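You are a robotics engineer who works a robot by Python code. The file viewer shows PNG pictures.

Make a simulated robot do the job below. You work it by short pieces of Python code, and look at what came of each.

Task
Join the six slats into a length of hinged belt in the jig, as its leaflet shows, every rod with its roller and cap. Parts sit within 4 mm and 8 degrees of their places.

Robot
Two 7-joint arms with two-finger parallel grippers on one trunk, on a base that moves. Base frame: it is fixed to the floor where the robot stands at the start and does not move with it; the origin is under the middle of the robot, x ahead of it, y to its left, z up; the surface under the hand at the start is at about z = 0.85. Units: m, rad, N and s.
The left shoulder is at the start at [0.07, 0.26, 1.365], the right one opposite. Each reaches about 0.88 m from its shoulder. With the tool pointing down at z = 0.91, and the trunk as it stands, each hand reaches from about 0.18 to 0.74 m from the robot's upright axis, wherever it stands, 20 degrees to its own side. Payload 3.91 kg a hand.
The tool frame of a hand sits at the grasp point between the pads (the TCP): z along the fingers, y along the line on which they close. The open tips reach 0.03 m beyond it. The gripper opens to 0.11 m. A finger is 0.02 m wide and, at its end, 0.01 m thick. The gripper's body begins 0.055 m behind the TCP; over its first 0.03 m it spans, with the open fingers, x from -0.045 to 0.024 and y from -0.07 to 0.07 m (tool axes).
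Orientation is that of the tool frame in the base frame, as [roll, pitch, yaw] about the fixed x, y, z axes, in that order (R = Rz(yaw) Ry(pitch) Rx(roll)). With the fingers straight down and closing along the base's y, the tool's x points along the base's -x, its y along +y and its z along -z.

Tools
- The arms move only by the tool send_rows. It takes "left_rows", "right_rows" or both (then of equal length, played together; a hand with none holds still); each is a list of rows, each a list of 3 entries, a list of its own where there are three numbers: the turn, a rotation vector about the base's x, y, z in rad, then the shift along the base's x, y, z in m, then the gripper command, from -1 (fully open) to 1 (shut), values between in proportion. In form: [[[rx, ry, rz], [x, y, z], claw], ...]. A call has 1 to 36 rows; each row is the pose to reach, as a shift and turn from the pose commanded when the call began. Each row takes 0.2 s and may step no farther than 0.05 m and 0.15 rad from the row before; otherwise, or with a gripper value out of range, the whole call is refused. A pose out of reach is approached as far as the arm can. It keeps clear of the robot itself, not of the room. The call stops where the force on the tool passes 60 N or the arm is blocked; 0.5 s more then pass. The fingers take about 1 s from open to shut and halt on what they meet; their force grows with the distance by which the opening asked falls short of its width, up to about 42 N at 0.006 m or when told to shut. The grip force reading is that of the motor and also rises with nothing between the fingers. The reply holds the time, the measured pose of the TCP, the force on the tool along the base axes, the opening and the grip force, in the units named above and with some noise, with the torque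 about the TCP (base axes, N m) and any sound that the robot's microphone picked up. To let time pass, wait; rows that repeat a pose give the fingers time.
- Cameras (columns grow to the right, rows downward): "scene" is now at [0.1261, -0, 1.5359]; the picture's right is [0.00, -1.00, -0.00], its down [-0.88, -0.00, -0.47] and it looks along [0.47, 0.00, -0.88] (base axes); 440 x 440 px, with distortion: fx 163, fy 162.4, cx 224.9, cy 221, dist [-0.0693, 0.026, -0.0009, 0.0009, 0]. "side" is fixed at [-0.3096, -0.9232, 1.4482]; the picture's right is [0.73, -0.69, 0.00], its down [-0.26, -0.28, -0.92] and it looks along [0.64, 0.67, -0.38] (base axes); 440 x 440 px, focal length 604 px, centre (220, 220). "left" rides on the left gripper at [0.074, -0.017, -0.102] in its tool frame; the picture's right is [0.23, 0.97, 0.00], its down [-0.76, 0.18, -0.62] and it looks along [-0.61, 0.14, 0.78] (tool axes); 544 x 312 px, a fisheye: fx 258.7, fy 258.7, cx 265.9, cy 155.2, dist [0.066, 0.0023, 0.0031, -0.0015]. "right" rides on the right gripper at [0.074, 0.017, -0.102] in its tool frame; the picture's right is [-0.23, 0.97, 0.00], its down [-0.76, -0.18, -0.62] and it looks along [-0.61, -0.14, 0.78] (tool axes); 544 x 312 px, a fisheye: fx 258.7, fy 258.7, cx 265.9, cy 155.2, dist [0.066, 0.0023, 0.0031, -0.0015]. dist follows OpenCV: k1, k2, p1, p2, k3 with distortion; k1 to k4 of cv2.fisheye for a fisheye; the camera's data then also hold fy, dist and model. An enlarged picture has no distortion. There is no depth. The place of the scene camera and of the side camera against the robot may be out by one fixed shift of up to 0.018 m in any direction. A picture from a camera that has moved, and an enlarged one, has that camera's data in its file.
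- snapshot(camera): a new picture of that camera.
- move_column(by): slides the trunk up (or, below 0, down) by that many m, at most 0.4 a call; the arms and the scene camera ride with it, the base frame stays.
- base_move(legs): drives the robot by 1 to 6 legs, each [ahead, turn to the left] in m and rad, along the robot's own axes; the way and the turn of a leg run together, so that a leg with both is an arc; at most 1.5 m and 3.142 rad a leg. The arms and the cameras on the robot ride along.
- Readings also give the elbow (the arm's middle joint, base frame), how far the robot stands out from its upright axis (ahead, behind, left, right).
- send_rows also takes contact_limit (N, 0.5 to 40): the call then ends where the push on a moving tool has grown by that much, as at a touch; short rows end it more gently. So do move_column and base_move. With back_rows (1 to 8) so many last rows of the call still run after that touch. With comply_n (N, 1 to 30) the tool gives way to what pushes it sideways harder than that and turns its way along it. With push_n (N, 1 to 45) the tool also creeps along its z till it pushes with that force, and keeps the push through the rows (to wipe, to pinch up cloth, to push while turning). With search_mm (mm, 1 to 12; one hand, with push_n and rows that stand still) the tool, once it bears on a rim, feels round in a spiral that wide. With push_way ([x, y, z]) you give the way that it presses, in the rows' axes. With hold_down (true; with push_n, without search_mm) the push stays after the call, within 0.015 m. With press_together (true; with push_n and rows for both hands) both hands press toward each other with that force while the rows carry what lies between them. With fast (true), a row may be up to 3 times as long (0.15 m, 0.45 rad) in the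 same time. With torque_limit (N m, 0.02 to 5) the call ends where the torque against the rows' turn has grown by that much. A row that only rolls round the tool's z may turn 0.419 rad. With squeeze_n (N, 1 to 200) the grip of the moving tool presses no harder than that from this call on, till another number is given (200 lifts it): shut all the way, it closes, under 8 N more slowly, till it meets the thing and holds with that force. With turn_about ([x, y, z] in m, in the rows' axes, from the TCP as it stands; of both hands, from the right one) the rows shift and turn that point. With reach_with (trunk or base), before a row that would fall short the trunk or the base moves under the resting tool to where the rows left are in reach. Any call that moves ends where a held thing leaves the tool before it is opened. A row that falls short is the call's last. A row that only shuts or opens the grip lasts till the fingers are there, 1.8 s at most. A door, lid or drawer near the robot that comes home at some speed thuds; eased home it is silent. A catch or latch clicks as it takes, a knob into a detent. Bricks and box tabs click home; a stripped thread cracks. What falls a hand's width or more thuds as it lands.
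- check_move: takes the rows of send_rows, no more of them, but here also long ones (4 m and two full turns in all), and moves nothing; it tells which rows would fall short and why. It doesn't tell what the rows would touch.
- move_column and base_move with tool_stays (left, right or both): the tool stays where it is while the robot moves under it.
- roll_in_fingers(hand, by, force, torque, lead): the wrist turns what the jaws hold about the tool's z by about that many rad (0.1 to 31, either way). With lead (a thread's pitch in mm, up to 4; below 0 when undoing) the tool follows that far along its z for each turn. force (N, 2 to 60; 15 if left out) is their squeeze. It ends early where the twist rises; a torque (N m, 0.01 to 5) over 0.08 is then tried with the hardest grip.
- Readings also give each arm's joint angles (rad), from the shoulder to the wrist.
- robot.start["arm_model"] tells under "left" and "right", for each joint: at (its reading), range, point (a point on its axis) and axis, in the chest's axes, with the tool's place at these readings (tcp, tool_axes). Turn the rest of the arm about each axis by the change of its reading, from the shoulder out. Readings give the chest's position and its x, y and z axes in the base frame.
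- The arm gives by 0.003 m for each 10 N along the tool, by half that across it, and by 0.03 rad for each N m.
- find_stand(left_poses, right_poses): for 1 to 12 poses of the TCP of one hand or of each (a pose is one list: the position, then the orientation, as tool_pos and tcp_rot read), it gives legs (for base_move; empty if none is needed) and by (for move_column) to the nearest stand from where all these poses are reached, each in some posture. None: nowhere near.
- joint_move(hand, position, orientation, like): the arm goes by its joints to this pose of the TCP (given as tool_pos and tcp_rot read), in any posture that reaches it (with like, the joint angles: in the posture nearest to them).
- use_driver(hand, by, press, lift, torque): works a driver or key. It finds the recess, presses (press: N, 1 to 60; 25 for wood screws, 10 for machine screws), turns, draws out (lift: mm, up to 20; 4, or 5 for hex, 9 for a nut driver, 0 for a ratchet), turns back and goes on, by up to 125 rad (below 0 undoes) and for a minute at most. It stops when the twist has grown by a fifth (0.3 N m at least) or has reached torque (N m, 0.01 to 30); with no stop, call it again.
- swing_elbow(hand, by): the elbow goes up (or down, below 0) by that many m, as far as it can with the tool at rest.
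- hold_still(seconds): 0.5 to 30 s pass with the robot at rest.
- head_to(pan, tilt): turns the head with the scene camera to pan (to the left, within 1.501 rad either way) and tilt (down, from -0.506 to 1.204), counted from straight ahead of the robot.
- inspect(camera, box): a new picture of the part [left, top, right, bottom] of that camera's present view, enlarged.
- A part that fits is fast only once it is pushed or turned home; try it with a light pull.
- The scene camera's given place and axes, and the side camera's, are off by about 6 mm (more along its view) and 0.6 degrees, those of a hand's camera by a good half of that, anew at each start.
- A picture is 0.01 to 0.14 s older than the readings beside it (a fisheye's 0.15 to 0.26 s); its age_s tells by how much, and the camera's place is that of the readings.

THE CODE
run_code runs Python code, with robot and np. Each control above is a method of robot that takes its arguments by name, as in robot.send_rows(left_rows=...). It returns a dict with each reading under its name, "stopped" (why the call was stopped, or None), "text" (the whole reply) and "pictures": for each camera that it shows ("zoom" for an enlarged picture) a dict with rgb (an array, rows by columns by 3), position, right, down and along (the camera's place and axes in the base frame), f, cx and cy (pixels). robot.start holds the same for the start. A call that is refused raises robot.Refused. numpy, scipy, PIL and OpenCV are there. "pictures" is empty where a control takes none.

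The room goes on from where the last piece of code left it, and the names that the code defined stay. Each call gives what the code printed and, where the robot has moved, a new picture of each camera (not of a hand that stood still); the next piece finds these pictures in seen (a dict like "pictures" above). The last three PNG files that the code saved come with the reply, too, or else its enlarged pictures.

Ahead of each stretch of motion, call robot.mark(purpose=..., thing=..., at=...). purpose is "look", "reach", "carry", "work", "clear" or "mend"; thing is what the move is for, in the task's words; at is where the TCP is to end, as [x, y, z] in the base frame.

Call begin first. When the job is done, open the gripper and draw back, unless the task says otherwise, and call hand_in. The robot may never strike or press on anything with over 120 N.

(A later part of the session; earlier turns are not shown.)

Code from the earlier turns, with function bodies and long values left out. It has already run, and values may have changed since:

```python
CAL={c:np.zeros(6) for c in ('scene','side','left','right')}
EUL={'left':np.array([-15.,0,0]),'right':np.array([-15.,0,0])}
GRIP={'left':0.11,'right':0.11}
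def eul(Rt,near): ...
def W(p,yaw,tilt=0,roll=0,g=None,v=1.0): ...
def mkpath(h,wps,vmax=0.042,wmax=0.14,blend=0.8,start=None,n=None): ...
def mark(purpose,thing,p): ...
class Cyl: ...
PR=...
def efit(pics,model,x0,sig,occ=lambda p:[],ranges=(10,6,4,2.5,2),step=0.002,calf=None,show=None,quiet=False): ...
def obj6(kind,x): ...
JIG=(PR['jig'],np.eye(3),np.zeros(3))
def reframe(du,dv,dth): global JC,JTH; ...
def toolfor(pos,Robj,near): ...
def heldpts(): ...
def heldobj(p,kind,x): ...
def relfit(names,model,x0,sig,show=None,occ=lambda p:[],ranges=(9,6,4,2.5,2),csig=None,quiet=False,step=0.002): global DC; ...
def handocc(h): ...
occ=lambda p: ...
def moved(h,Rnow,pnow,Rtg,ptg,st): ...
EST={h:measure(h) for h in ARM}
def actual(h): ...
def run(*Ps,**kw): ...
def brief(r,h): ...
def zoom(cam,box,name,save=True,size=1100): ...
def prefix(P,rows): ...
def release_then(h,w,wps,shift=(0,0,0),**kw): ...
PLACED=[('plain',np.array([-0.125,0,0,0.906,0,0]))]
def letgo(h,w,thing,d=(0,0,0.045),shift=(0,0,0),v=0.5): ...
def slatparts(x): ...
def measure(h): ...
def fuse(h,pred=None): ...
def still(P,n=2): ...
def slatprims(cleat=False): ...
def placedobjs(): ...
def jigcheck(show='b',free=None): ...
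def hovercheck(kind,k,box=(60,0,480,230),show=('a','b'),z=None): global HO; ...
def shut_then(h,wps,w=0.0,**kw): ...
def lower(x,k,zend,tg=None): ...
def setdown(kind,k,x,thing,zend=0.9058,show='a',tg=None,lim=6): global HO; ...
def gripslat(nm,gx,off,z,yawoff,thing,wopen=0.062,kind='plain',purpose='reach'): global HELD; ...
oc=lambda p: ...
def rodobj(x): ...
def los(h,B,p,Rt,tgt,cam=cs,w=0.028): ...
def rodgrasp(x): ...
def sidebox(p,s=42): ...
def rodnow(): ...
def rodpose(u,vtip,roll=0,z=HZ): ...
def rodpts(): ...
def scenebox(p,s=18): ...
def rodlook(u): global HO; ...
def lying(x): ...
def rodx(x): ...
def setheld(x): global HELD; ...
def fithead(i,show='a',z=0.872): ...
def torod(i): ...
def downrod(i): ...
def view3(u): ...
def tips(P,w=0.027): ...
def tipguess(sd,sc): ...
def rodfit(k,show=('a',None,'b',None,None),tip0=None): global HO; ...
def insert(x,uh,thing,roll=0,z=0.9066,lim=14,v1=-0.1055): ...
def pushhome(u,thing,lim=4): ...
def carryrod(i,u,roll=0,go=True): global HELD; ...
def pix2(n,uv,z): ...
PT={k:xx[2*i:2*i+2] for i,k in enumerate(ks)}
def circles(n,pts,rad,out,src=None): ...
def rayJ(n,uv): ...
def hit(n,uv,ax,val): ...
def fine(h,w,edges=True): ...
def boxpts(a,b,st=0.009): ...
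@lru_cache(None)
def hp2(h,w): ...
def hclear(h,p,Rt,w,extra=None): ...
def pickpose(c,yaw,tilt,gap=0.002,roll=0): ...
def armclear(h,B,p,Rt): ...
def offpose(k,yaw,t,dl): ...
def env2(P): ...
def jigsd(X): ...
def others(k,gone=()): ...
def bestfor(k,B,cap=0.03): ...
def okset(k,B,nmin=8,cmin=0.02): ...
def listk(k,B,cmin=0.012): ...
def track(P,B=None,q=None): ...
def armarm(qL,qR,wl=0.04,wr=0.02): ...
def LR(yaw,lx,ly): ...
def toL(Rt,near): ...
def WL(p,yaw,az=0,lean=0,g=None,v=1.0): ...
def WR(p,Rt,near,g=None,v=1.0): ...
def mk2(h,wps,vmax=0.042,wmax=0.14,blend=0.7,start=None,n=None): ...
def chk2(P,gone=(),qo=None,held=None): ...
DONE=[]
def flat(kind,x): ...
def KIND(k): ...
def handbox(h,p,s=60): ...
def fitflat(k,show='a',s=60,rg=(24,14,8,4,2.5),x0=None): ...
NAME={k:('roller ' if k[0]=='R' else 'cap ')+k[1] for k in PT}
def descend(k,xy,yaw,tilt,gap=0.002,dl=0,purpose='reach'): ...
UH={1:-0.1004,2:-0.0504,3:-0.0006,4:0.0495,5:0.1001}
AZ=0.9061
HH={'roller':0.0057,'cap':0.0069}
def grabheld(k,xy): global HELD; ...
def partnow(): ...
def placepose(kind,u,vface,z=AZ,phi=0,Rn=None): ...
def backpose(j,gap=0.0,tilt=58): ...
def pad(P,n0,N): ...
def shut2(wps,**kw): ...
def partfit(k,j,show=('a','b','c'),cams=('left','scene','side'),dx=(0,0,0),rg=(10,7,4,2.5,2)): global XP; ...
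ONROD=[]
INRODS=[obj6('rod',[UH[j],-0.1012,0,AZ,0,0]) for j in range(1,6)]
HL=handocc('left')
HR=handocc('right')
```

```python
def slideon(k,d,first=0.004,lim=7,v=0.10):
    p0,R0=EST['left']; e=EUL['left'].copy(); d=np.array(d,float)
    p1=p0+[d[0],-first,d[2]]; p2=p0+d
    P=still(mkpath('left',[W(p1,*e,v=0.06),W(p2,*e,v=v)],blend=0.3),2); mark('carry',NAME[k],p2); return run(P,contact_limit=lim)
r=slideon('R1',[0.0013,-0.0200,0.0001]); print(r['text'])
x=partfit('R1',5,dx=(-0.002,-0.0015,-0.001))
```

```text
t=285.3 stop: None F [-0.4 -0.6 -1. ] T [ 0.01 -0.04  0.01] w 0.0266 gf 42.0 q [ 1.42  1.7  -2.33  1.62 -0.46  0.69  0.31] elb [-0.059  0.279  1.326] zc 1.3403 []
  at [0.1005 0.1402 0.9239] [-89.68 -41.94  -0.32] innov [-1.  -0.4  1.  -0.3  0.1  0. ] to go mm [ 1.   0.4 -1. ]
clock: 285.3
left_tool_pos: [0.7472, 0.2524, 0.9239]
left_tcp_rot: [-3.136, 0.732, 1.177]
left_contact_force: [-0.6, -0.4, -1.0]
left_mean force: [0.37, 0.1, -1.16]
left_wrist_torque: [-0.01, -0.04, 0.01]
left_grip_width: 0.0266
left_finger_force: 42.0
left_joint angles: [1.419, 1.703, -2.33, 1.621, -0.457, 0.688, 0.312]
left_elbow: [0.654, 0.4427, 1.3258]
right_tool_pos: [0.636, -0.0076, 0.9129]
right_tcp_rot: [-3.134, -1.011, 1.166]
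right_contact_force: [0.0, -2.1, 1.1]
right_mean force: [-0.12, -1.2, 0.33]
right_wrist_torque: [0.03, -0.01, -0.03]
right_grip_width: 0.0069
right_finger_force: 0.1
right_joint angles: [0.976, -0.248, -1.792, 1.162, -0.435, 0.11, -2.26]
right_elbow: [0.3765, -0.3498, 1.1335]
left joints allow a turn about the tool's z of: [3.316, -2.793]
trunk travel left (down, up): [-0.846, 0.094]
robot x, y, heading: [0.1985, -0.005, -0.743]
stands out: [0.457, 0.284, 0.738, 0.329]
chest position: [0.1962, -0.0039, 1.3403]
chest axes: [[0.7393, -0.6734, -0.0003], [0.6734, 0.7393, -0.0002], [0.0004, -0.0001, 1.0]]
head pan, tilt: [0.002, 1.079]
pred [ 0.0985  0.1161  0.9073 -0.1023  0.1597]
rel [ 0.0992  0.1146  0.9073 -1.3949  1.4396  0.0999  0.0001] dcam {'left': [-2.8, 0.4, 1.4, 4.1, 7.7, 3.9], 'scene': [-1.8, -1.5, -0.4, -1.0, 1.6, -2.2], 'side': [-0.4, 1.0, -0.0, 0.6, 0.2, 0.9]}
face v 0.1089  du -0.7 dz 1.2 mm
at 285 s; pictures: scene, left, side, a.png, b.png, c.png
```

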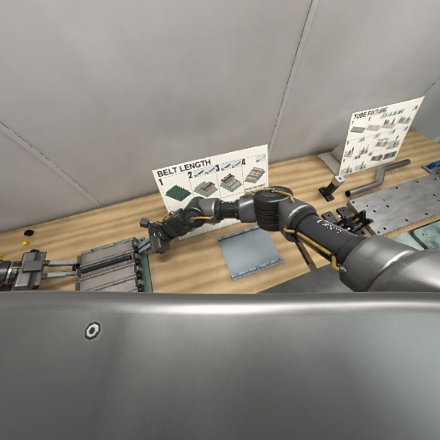

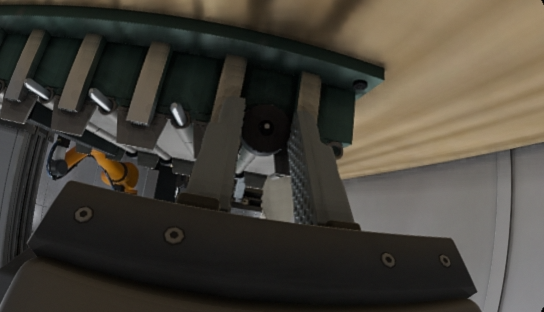

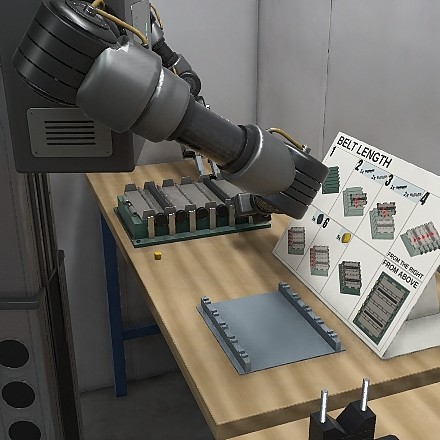

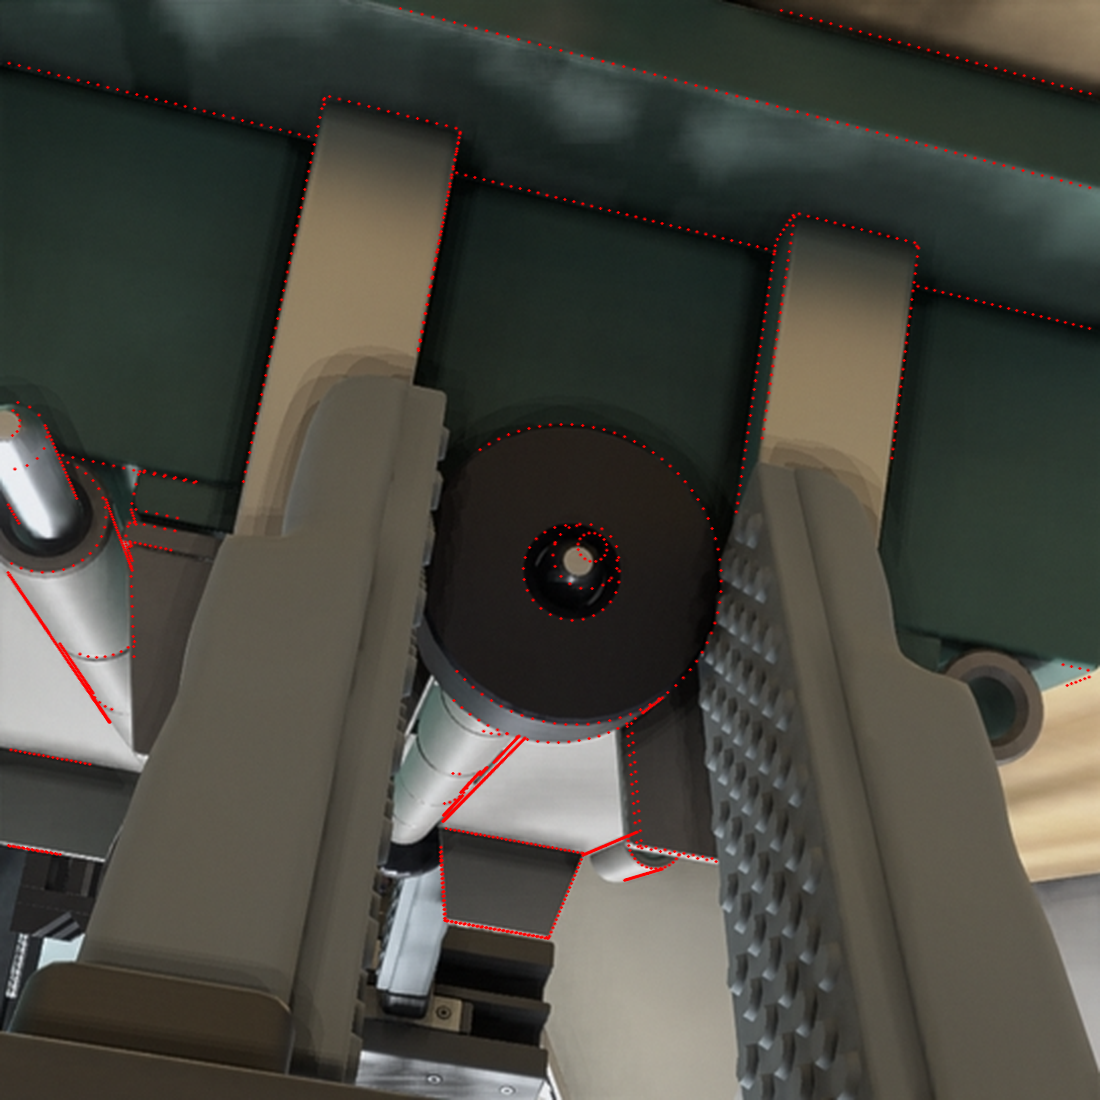

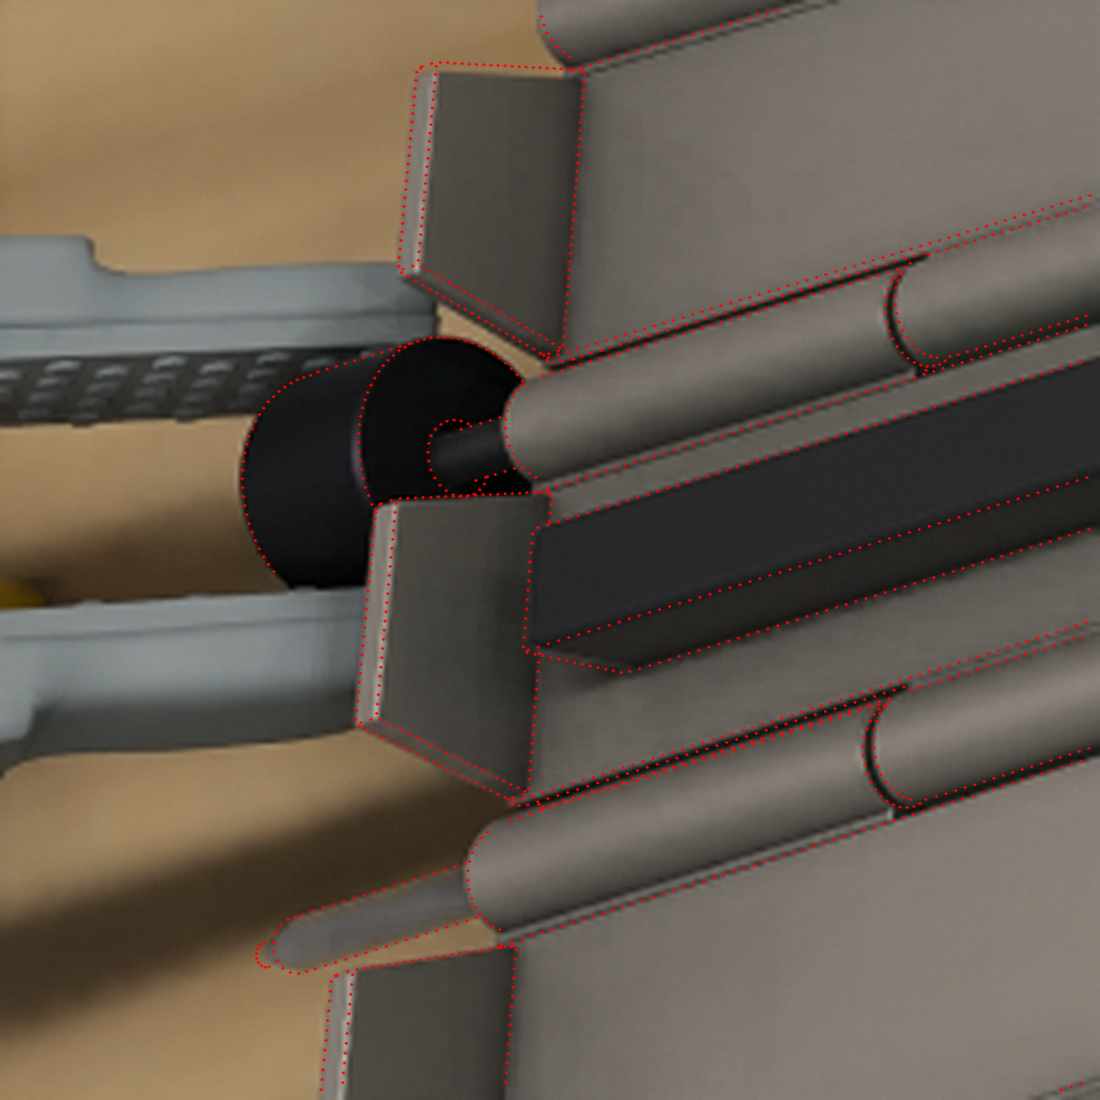

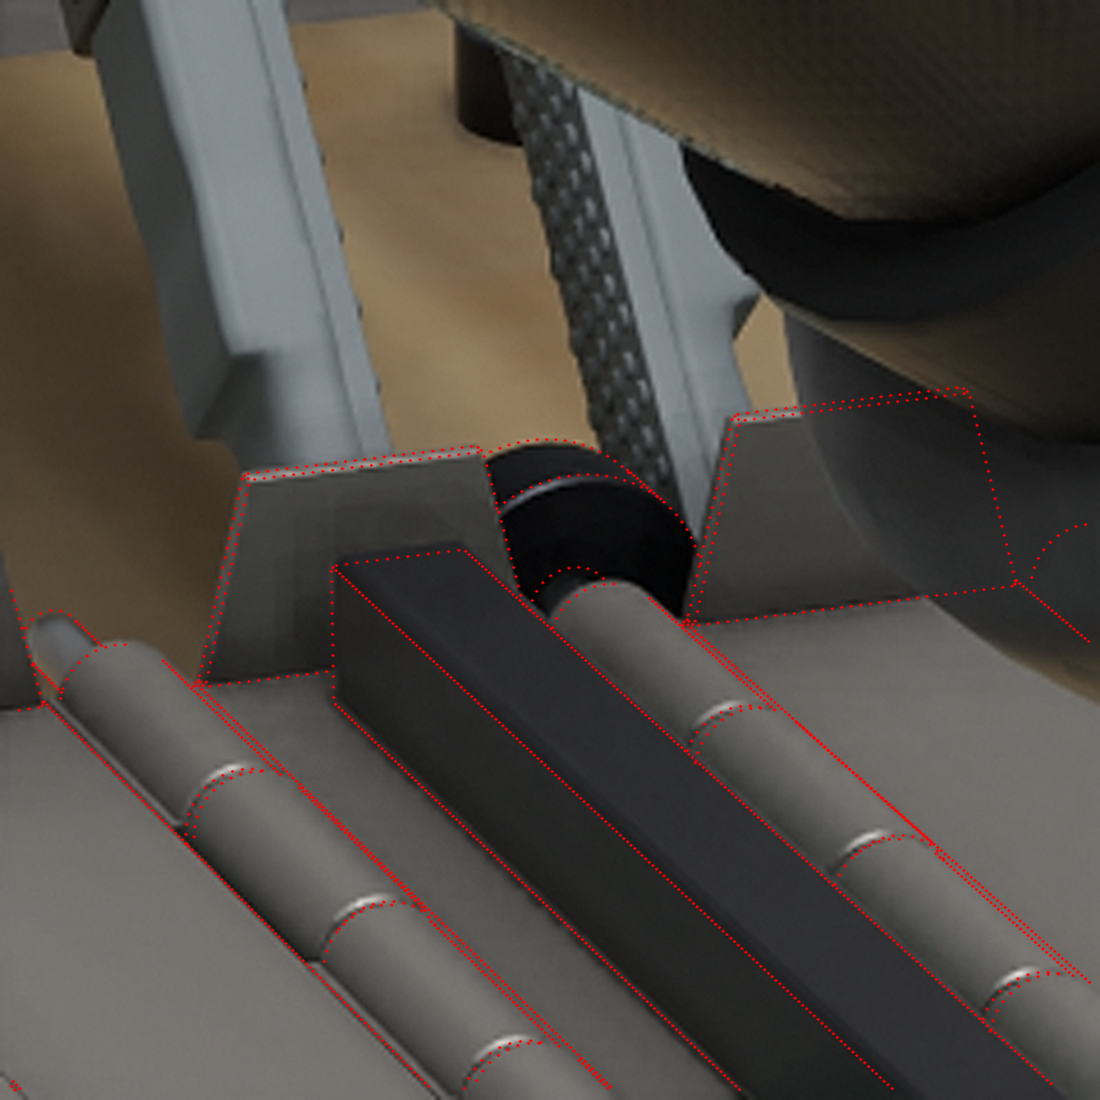

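```python
p0,R0=EST['left']; e=EUL['left'].copy()
Y=[np.r_[p0,e,0.033]]+[np.r_[p0+[0.0005,dv,-0.0008],e,0.033] for dv in(0.005,0.011,0.014,0.014)]+[np.r_[p0+[0.0005,0.014,-0.0008],e,0.012]]+[np.r_[p0+[0.0005,dv,-0.0008],e,0.012] for dv in(0.012,0.0095,0.0075,0.0055,0.004,0.003,0.003,0.003)]
P=dict(h='left',p0=p0,R0=R0,Y=np.array(Y)); mark('work','roller 1',P['Y'][-1,:3]); r=run(P,contact_limit=4); print(r['text'][:400])
def rodfit(j,kinds,v0,show=('a','b','c'),cams=('left','scene','side'),rg=(10,7,4,2.5,2),s=85):
    u=UH[j]; names=[]; Ra=np.array([[1,0,0],[0,0,1.],[0,-1,0]])
    if 'left' in cams: zoom('left',handbox('left',[u,0.115,AZ],s),'h1',False); names.append('h1')
    if 'scene' in cams: zoom('scene',scenebox([u,0.118,0.906],16),'s1',False); names.append('s1')
    if 'side' in cams: zoom('side',sidebox([u,0.115,0.91],20),'d1',False); names.append('d1')
    HL=handocc('left'); HR=handocc('right'); nb=[obj6(k_,a_) for k_,a_ in PLACED if abs(a_[0]-u)<0.13]
    parts=lambda x:[(PR[k],Ra,np.array([x[0],x[2+i]+HH[k],x[1]])) for i,k in enumerate(kinds)]
    oth=[o for o in ONROD if abs(o[2][0]-u)>0.01 or not any(o[0] is PR[k] for k in kinds)]
    x=relfit(names,lambda x,p:parts(x)+[JIG]+nb+INRODS+oth,np.r_[u,AZ,v0],[.0007,.0007]+[.002]*len(v0),occ=lambda p:[] if p['cam']=='left' else [HL,HR],show=list(show),ranges=rg,step=0.001,csig={'scene':[.003]*3+[.003]*3,'left':[.0015]*3+[.003]*3})
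    return x,parts(x)
x,pp=rodfit(5,['roller'],[0.1015])
```

```text
t=289.4 stop: None F [-0.1  0.3 -0.5] T [ 0.01  0.01 -0.01] w 0.0116 gf 0.0 q [ 1.33  1.68 -2.3   1.6  -0.39  0.71  0.33] elb [-0.05   0.277  1.329] zc 1.3458 []
  at [0.1014 0.1428 0.9216] [-89.68 -42.    -0.44] innov [ 0.3 -0.4 -1.5 -0.1  0.1 -0.1] to go mm [-0.3  0.4  1.5]
clock: 289.4
left_tool_pos: [0.749, 0.2545, 0.9216]
left_tcp_rot: [-3.134, 0.733, 1.177]
left_contact_force: [0.0, 0.3, -0.5]
left_mean force: [0.22, 0.03, 0.44]
left_wrist_torque: [0.01, 0.01, -0.01]
left_grip_width: 0.0116
left_finger_force: 0.0
left_joint angles: [1.332, 1.679, -2.302, 1.6, -0.387, 0.707, 0.333]
left_elbow: [0.6622, 0.437, 1.3289]
right_tool_pos: [0.6358, -0.0074, 0.9128]
right
rel [0.0994 0.9056 0.1025] dcam {'left': [-2.6, -0.4, 1.1, -0.9, 5.3, 3.0], 'scene': [-1.8, -1.2, 0.8, -1.3, 1.0, -1.8], 'side': [-0.3, 0.8, 0.2, 0.5, 0.2, 0.9]}
at 290 s; pictures: scene, left, side, a.png, b.png, c.png
```

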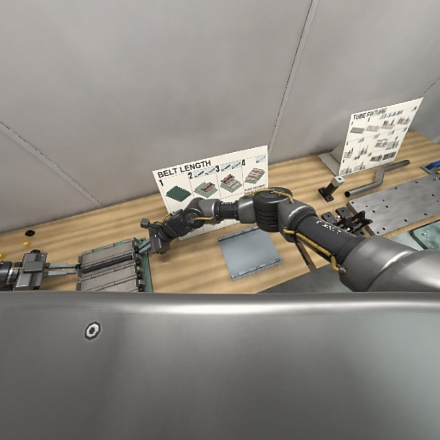

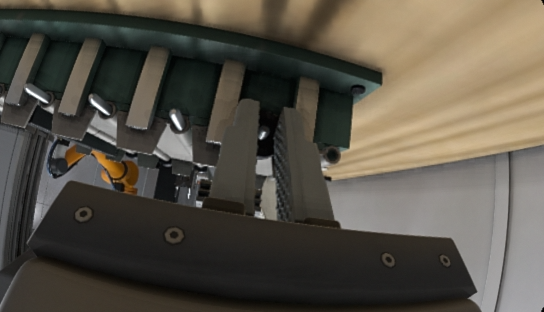

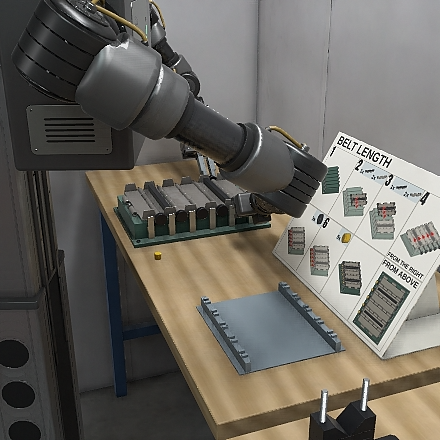

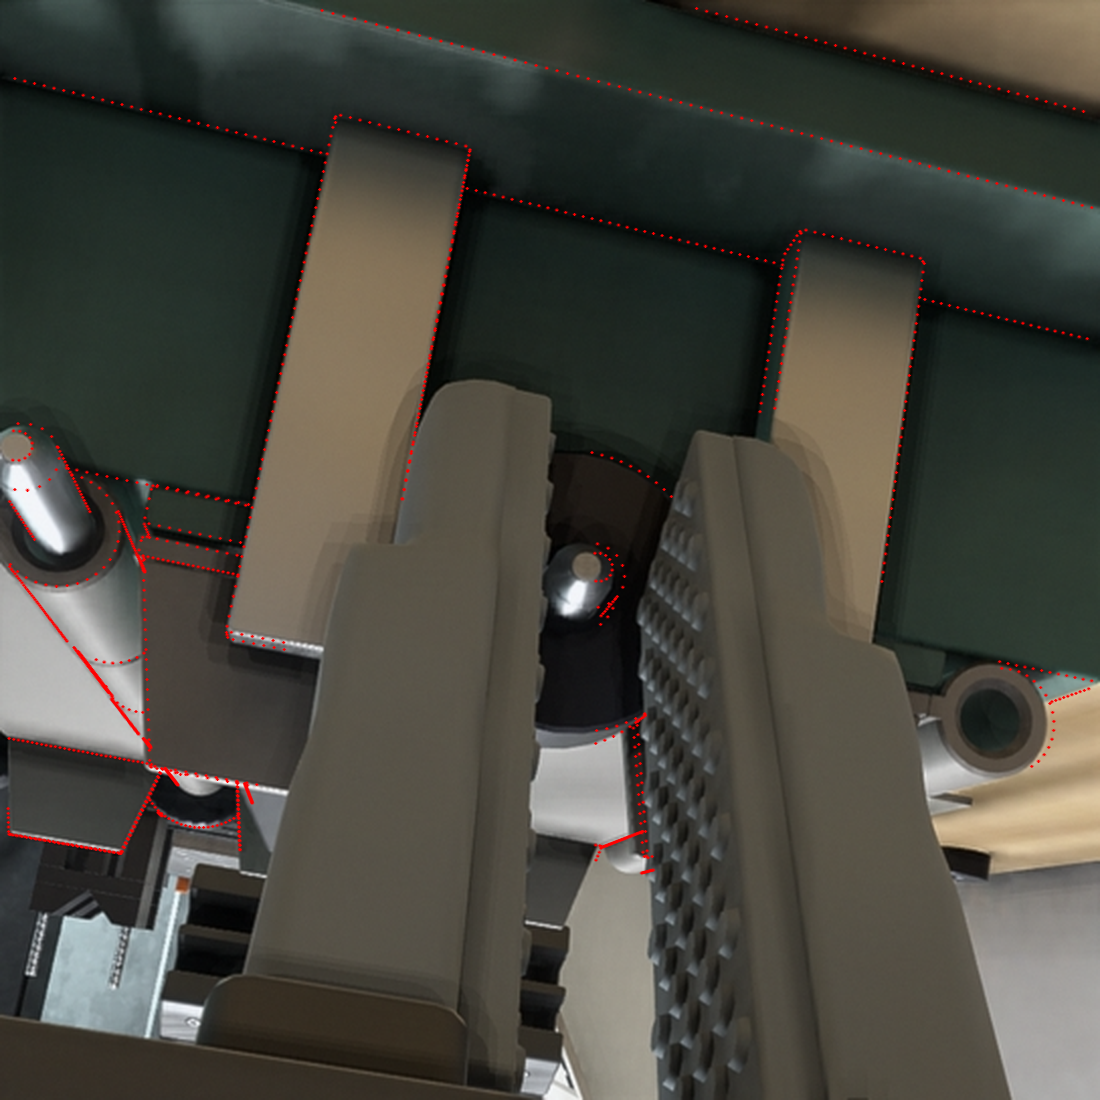

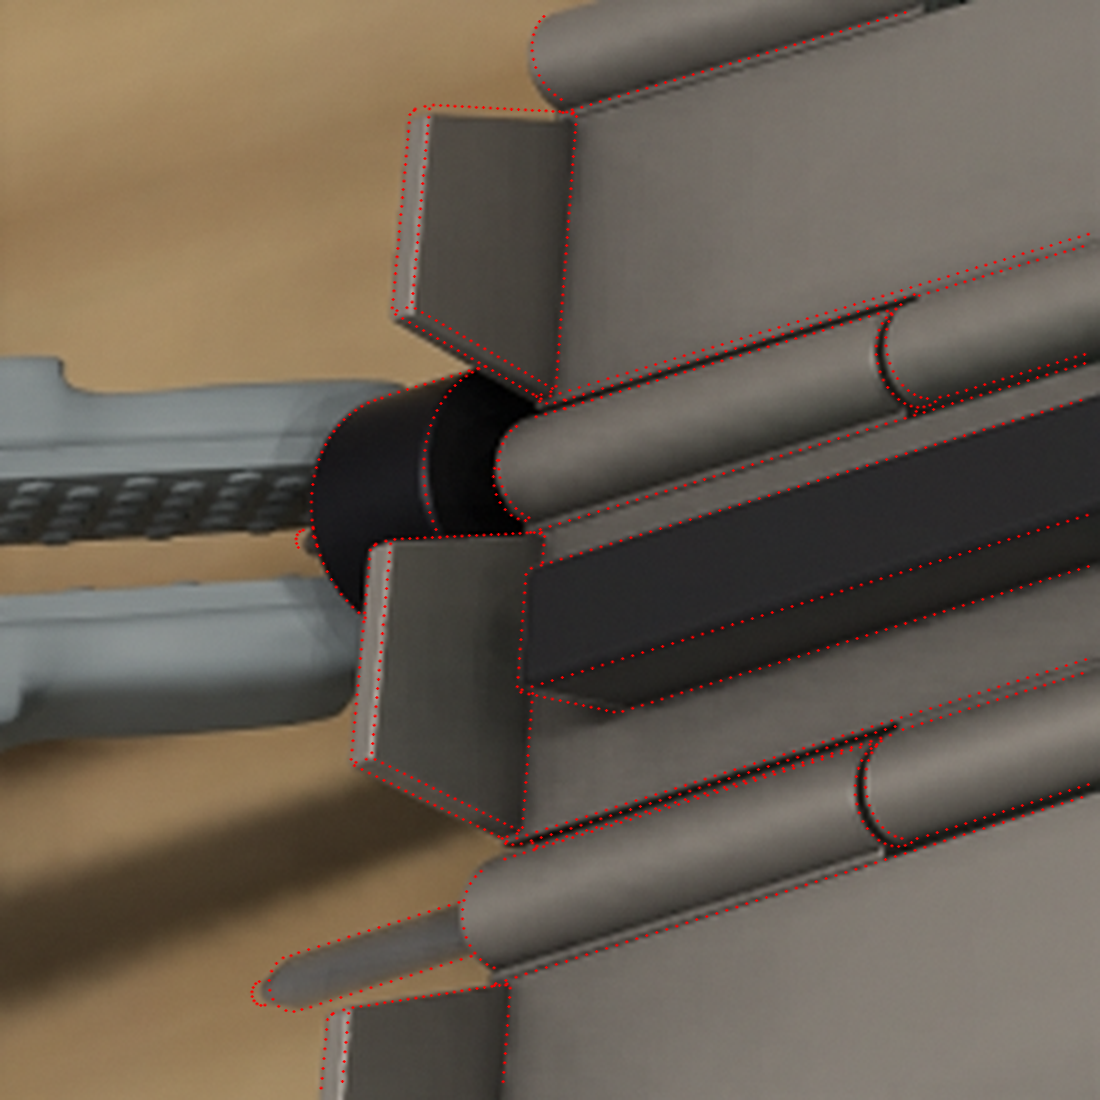

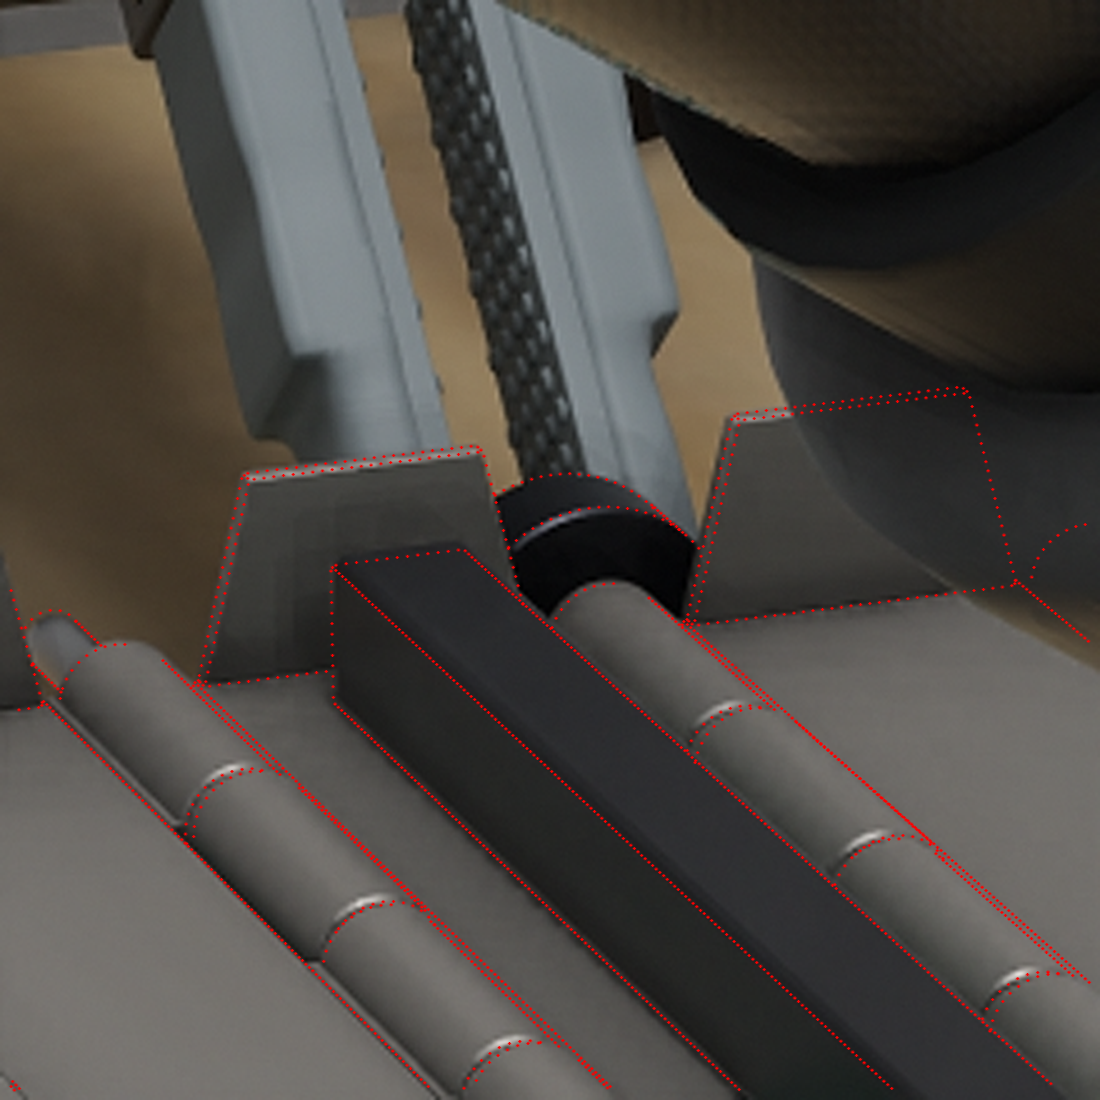

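```python
DONE.append('R1'); ONROD+=pp
def hoverpose(k,yaw,tilt,gap=0.004,dl=0):
    p,Rt=pickpose(PT[k],yaw,tilt,gap); p=p+dl*Rt[:,1]*np.sign(-Rt[0,1]); return p+[0,0,0.025]-0.015*Rt[:,2],Rt
def topick(k,yaw,tilt,g,mids=None,back=(0,0.028,0.008),rel=None,fr=0.5,zmid=0.965):
    p0,R0=EST['left']; ph,Rt=hoverpose(k,yaw,tilt); y0=EUL['left'][0]
    a=WR(p0+back,R0,y0,v=0.4); c=WR(ph,Rt,yaw,g=g,v=0.6)
    if mids is None:
        m=dict(x=a['x']*(1-fr)+c['x']*fr,g=g,v=1.0); m['x'][2]=zmid; mids=[m]
    g0=GRIP['left']
    if rel: GRIP['left']=rel
    P=still(mk2('left',[a]+mids+[c]),2); GRIP['left']=g0
    if rel: P=prefix(P,[np.r_[p0,eul(R0,EUL['left']),rel]])
    return P
P=topick('R2',-180,45,0.036); print(len(P['Y'])); print(np.round(P['Y'],3)); print(chk2(P,gone=DONE+['R2']))
```

```text
22
[[   0.101    0.148    0.923  -89.684  -41.997   -0.434    0.012]
 [   0.102    0.16     0.927  -90.182  -41.852    0.043    0.012]
 [   0.105    0.173    0.931  -93.723  -40.679    3.408    0.013]
 [   0.112    0.184    0.936 -100.807  -37.527    9.961    0.016]
 [   0.12     0.194    0.94  -108.048  -32.957   16.308    0.019]
 [   0.127    0.204    0.945 -114.308  -27.613   21.339    0.022]
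 [   0.135    0.214    0.949 -119.719  -21.72    25.146    0.025]
 [   0.143    0.225    0.954 -124.485  -15.439   27.875    0.028]
 [   0.151    0.235    0.958 -128.802   -8.901   29.646    0.031]
 [   0.159    0.245    0.962 -132.817   -2.279   30.539    0.034]
 [   0.167    0.254    0.961 -136.574    4.119   30.628    0.036]
 [   0.174    0.264    0.957 -140.23    10.231   30.01     0.036]
 [   0.181    0.273    0.951 -144.039   16.202   28.686    0.036]
 [   0.188    0.282    0.946 -148.172   22.013   26.591    0.036]
 [   0.195    0.291    0.94  -152.785   27.579   23.631    0.036]
 [   0.202    0.3      0.935 -158.047   32.79    19.683    0.036]
 [   0.209    0.309    0.929 -164.133   37.511   14.609    0.036]
 [   0.216    0.318    0.924 -171.081   41.519    8.392    0.036]
 [   0.222    0.325    0.92  -177.277   44.108    2.599    0.036]
 [   0.224    0.328    0.918 -180.      45.       0.       0.036]
 [   0.224    0.328    0.918 -180.      45.       0.       0.036]
 [   0.224    0.328    0.918 -180.      45.       0.       0.036]]
left rows 22 nmin 15 19 hand 7.1 jig 0 arm 57 jig 19 arms 309 j7 -1.94..0.31 | every row is in reach
[[ 1.4094  1.6929 -2.356   1.583  -0.4258  0.7201  0.3091]
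 [ 1.4678  1.709  -2.3798  1.55   -0.4867  0.7444  0.2606]
 [ 1.5045  1.7322 -2.3705  1.5256 -0.5475  0.7428  0.1754]
 [ 1.4549  1.7546 -2.2955  1.5322 -0.5475  0.703   0.078 ]
 [ 1.4337  1.7812 -2.2417  1.546  -0.5475  0.6482 -0.0341]
 [ 1.4303  1.8075 -2.2047  1.5587 -0.5475  0.5928 -0.1488]
 [ 1.4395  1.8331 -2.1795  1.5701 -0.5475  0.5371 -0.2659]
 [ 1.4585  1.8582 -2.163   1.5802 -0.5475  0.4814 -0.3855]
 [ 1.4859  1.8826 -2.1536  1.5885 -0.5475  0.4258 -0.508 ]
 [ 1.4443  1.8906 -2.1278  1.5986 -0.4867  0.3815 -0.6046]
 [ 1.4356  1.8937 -2.138   1.5984 -0.4258  0.3373 -0.7046]
 [ 1.4579  1.8922 -2.1812  1.5886 -0.365   0.2939 -0.8077]
 [ 1.4937  1.8894 -2.2375  1.5747 -0.3042  0.2516 -0.9133]
 [ 1.5389  1.8864 -2.3019  1.5577 -0.2433  0.2109 -1.0214]
 [ 1.5132  1.8595 -2.3531  1.5394 -0.1217  0.1761 -1.0958]
 [ 1.4994  1.8284 -2.4174  1.5153  0.      0.1393 -1.1682]
 [ 1.5027  1.7927 -2.5004  1.4851  0.1217  0.1    -1.2374]
 [ 1.4143  1.7204 -2.5604  1.4446  0.3042  0.0488 -1.2556]
 [ 1.1271  1.6343 -2.4433  1.3998  0.4867 -0.0151 -1.2294]
 [ 2.2243  2.1192 -2.5596  1.3988 -0.365   0.0082 -1.9372]
 [ 2.2243  2.1192 -2.5596  1.3988 -0.365   0.0082 -1.9372]
 [ 2.2243  2.1192 -2.5596  1.3988 -0.365   0.0082 -1.9372]]
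at 290 s; pictures: scene, side
```

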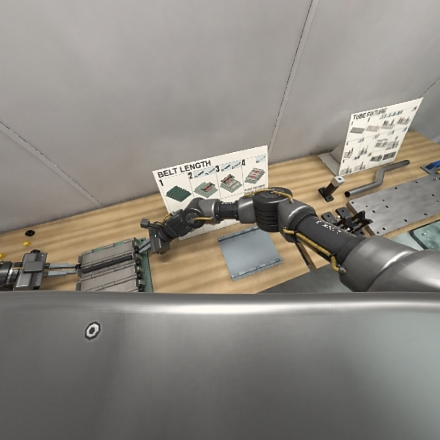

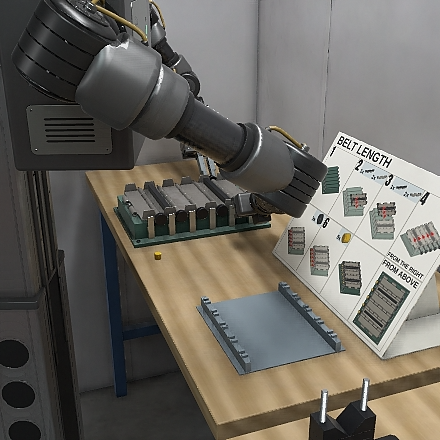

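```python
mark('reach','roller 2',P['Y'][-1,:3]); r=run(P); xy=fitflat('R2')
```

```text
t=294.4 stop: None F [-0.1 -0.2 -0.2] T [ 0.02 -0.01  0.01] w 0.0354 gf 0.1 q [ 1.05  1.61 -2.41  1.38  0.54 -0.04 -1.24] elb [-0.033  0.272  1.326] zc 1.3488 []
  at [0.2232 0.329  0.9194] [-180.38   44.92   -0.03] innov [-1.1  0.8  1.3  0.   0.1 -0.4] to go mm [ 1.1 -0.8 -1.3]
fit [0.2506 0.3308] sd [0. 0.] n 222 rms 0.42
R2 hand cam [0.2506 0.3308] before [0.2488 0.3282]
at 294 s; pictures: scene, left, side, a.png
```

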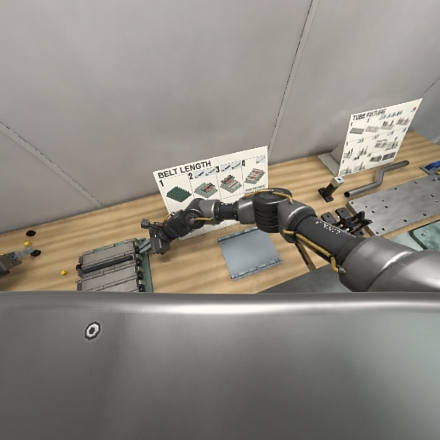

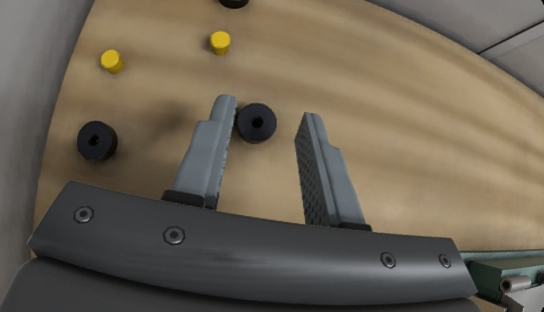

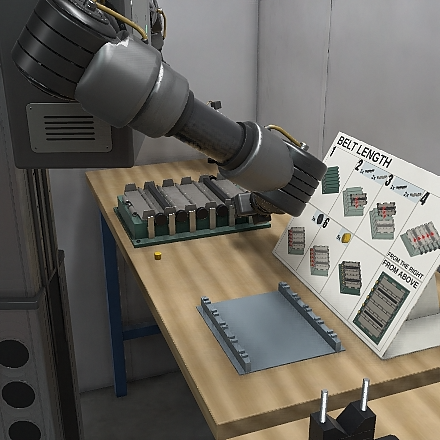

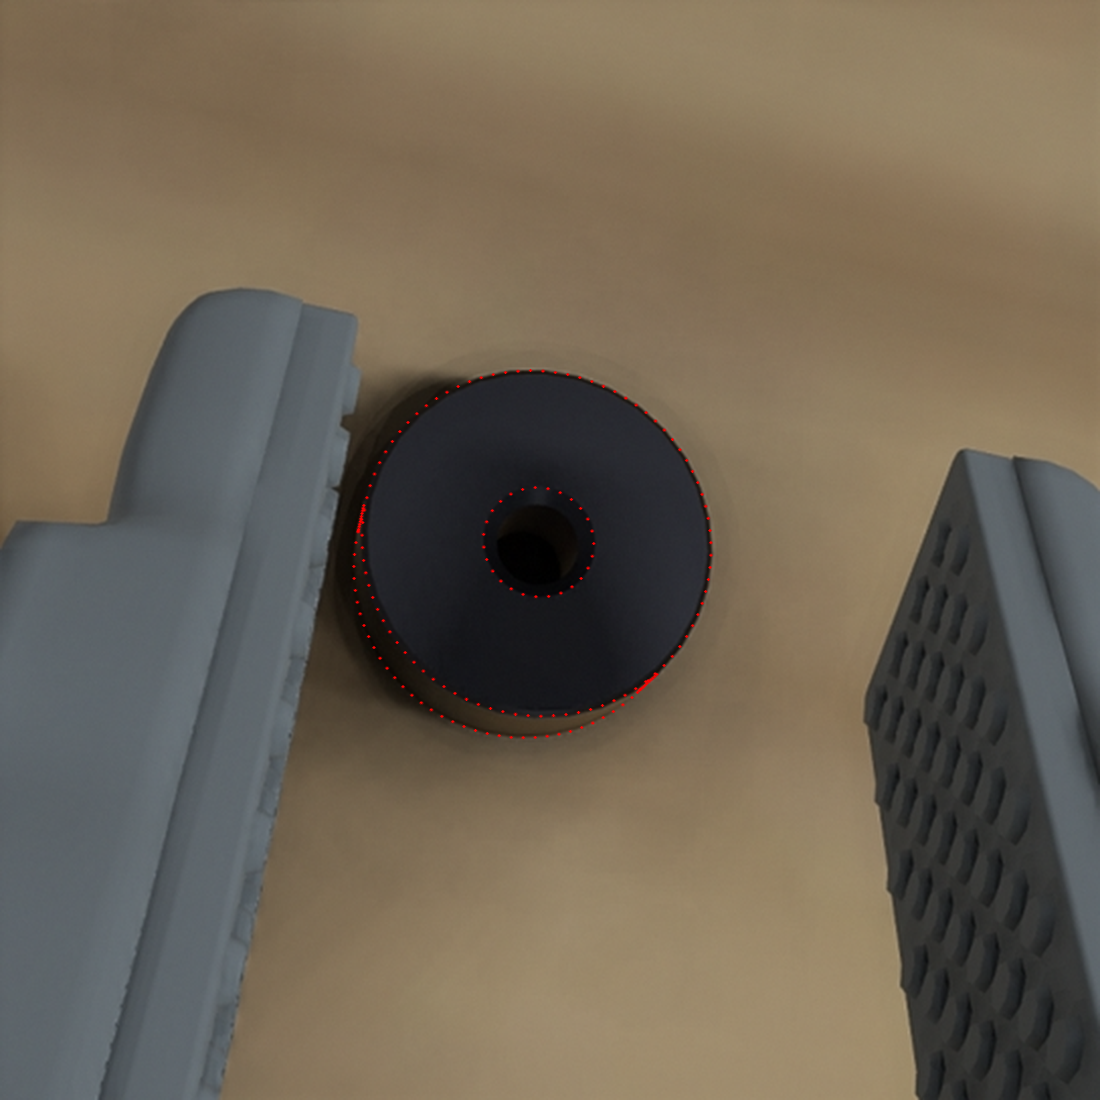

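```python
def fit3(k,xy):
    def ob(x):
        o=flat(KIND(k),x[:2]); return (o[0],o[1],o[2]+[0,0,x[2]])
    x=efit(['h1'],lambda x,p:[ob(x)],np.r_[xy,0],[.004,.004,.004],ranges=(8,4,2.5),step=0.0008,show=[]); t,Rt=EST['left']; c=t+Rt@[-0.0103,0,0.03]
    print('3d fit',x,'corner over bench mm %.1f'%((c[2]-0.85-x[2])*1e3)); return x
x3=fit3('R2',xy)
xy=descend('R2',xy,-180,45,gap=0.0045); x3=fit3('R2',xy)
```

```text
fit [0.2505 0.3309 0.0006] sd [0.0001 0.     0.0003] n 223 rms 0.36
3d fit [0.2505 0.3309 0.0006] corner over bench mm 40.3
 t=296.6 stop: None F [ 1.  -0.2  0.2] T [ 0.04 -0.02 -0.02] w 0.0354 gf 0.1 q [ 0.74  1.47 -2.22  1.22  0.63 -0.06 -1.11] elb [-0.005  0.254  1.288] zc 1.3466 []
  at [0.2377 0.3288 0.8824] [-179.69   45.03    0.15] innov [ 1.  -2.  -0.6 -0.1 -0.   0.2] to go mm [-1.   2.   0.6]
fit [0.251 0.33 ] sd [0.0001 0.0001] n 218 rms 0.40
R2 hand cam [0.251 0.33 ] before [0.2488 0.3282]
corner-axis mm: along 0.6 across 1.2 height 3.9
fit [0.2504 0.33   0.0029] sd [0.0001 0.0001 0.0004] n 219 rms 0.39
3d fit [0.2504 0.33   0.0029] corner over bench mm 1.0
at 297 s; pictures: scene, left, side, a.png
```

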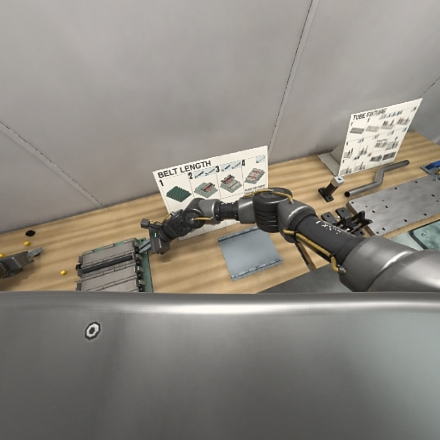

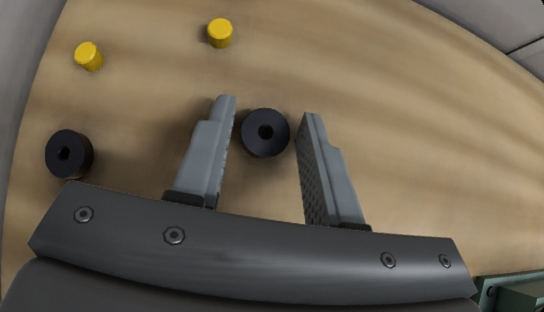

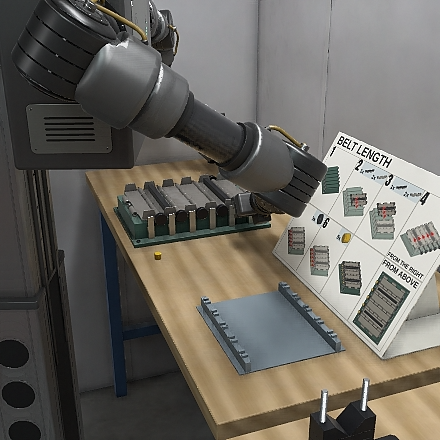

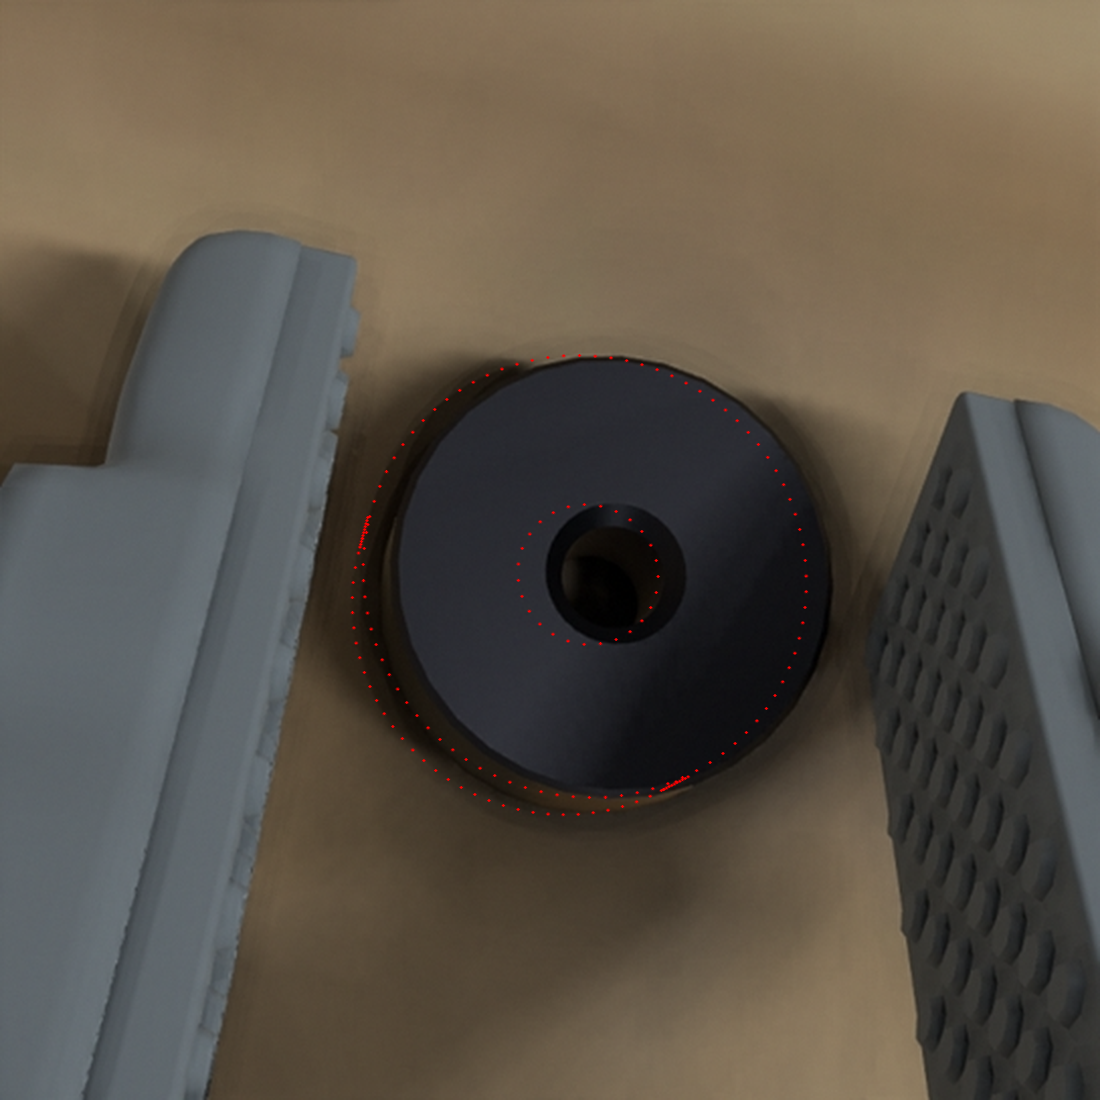

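```python
xy=fitflat('R2',x0=np.array([0.251,0.3282]),rg=(10,6,4,2.5)); x3=fit3('R2',xy)
t,Rt=EST['left']; c=t+Rt@[-0.0103,0,0.03]; print(c)
```

```text
fit [0.2513 0.3283] sd [0. 0.] n 219 rms 0.33
R2 hand cam [0.2513 0.3283] before [0.2488 0.3282]
fit [ 0.2514  0.3283 -0.0002] sd [0.0001 0.     0.0002] n 220 rms 0.45
3d fit [ 0.2514  0.3283 -0.0002] corner over bench mm 4.1
[0.2516 0.3288 0.8539]
at 297 s; pictures: a.png
```

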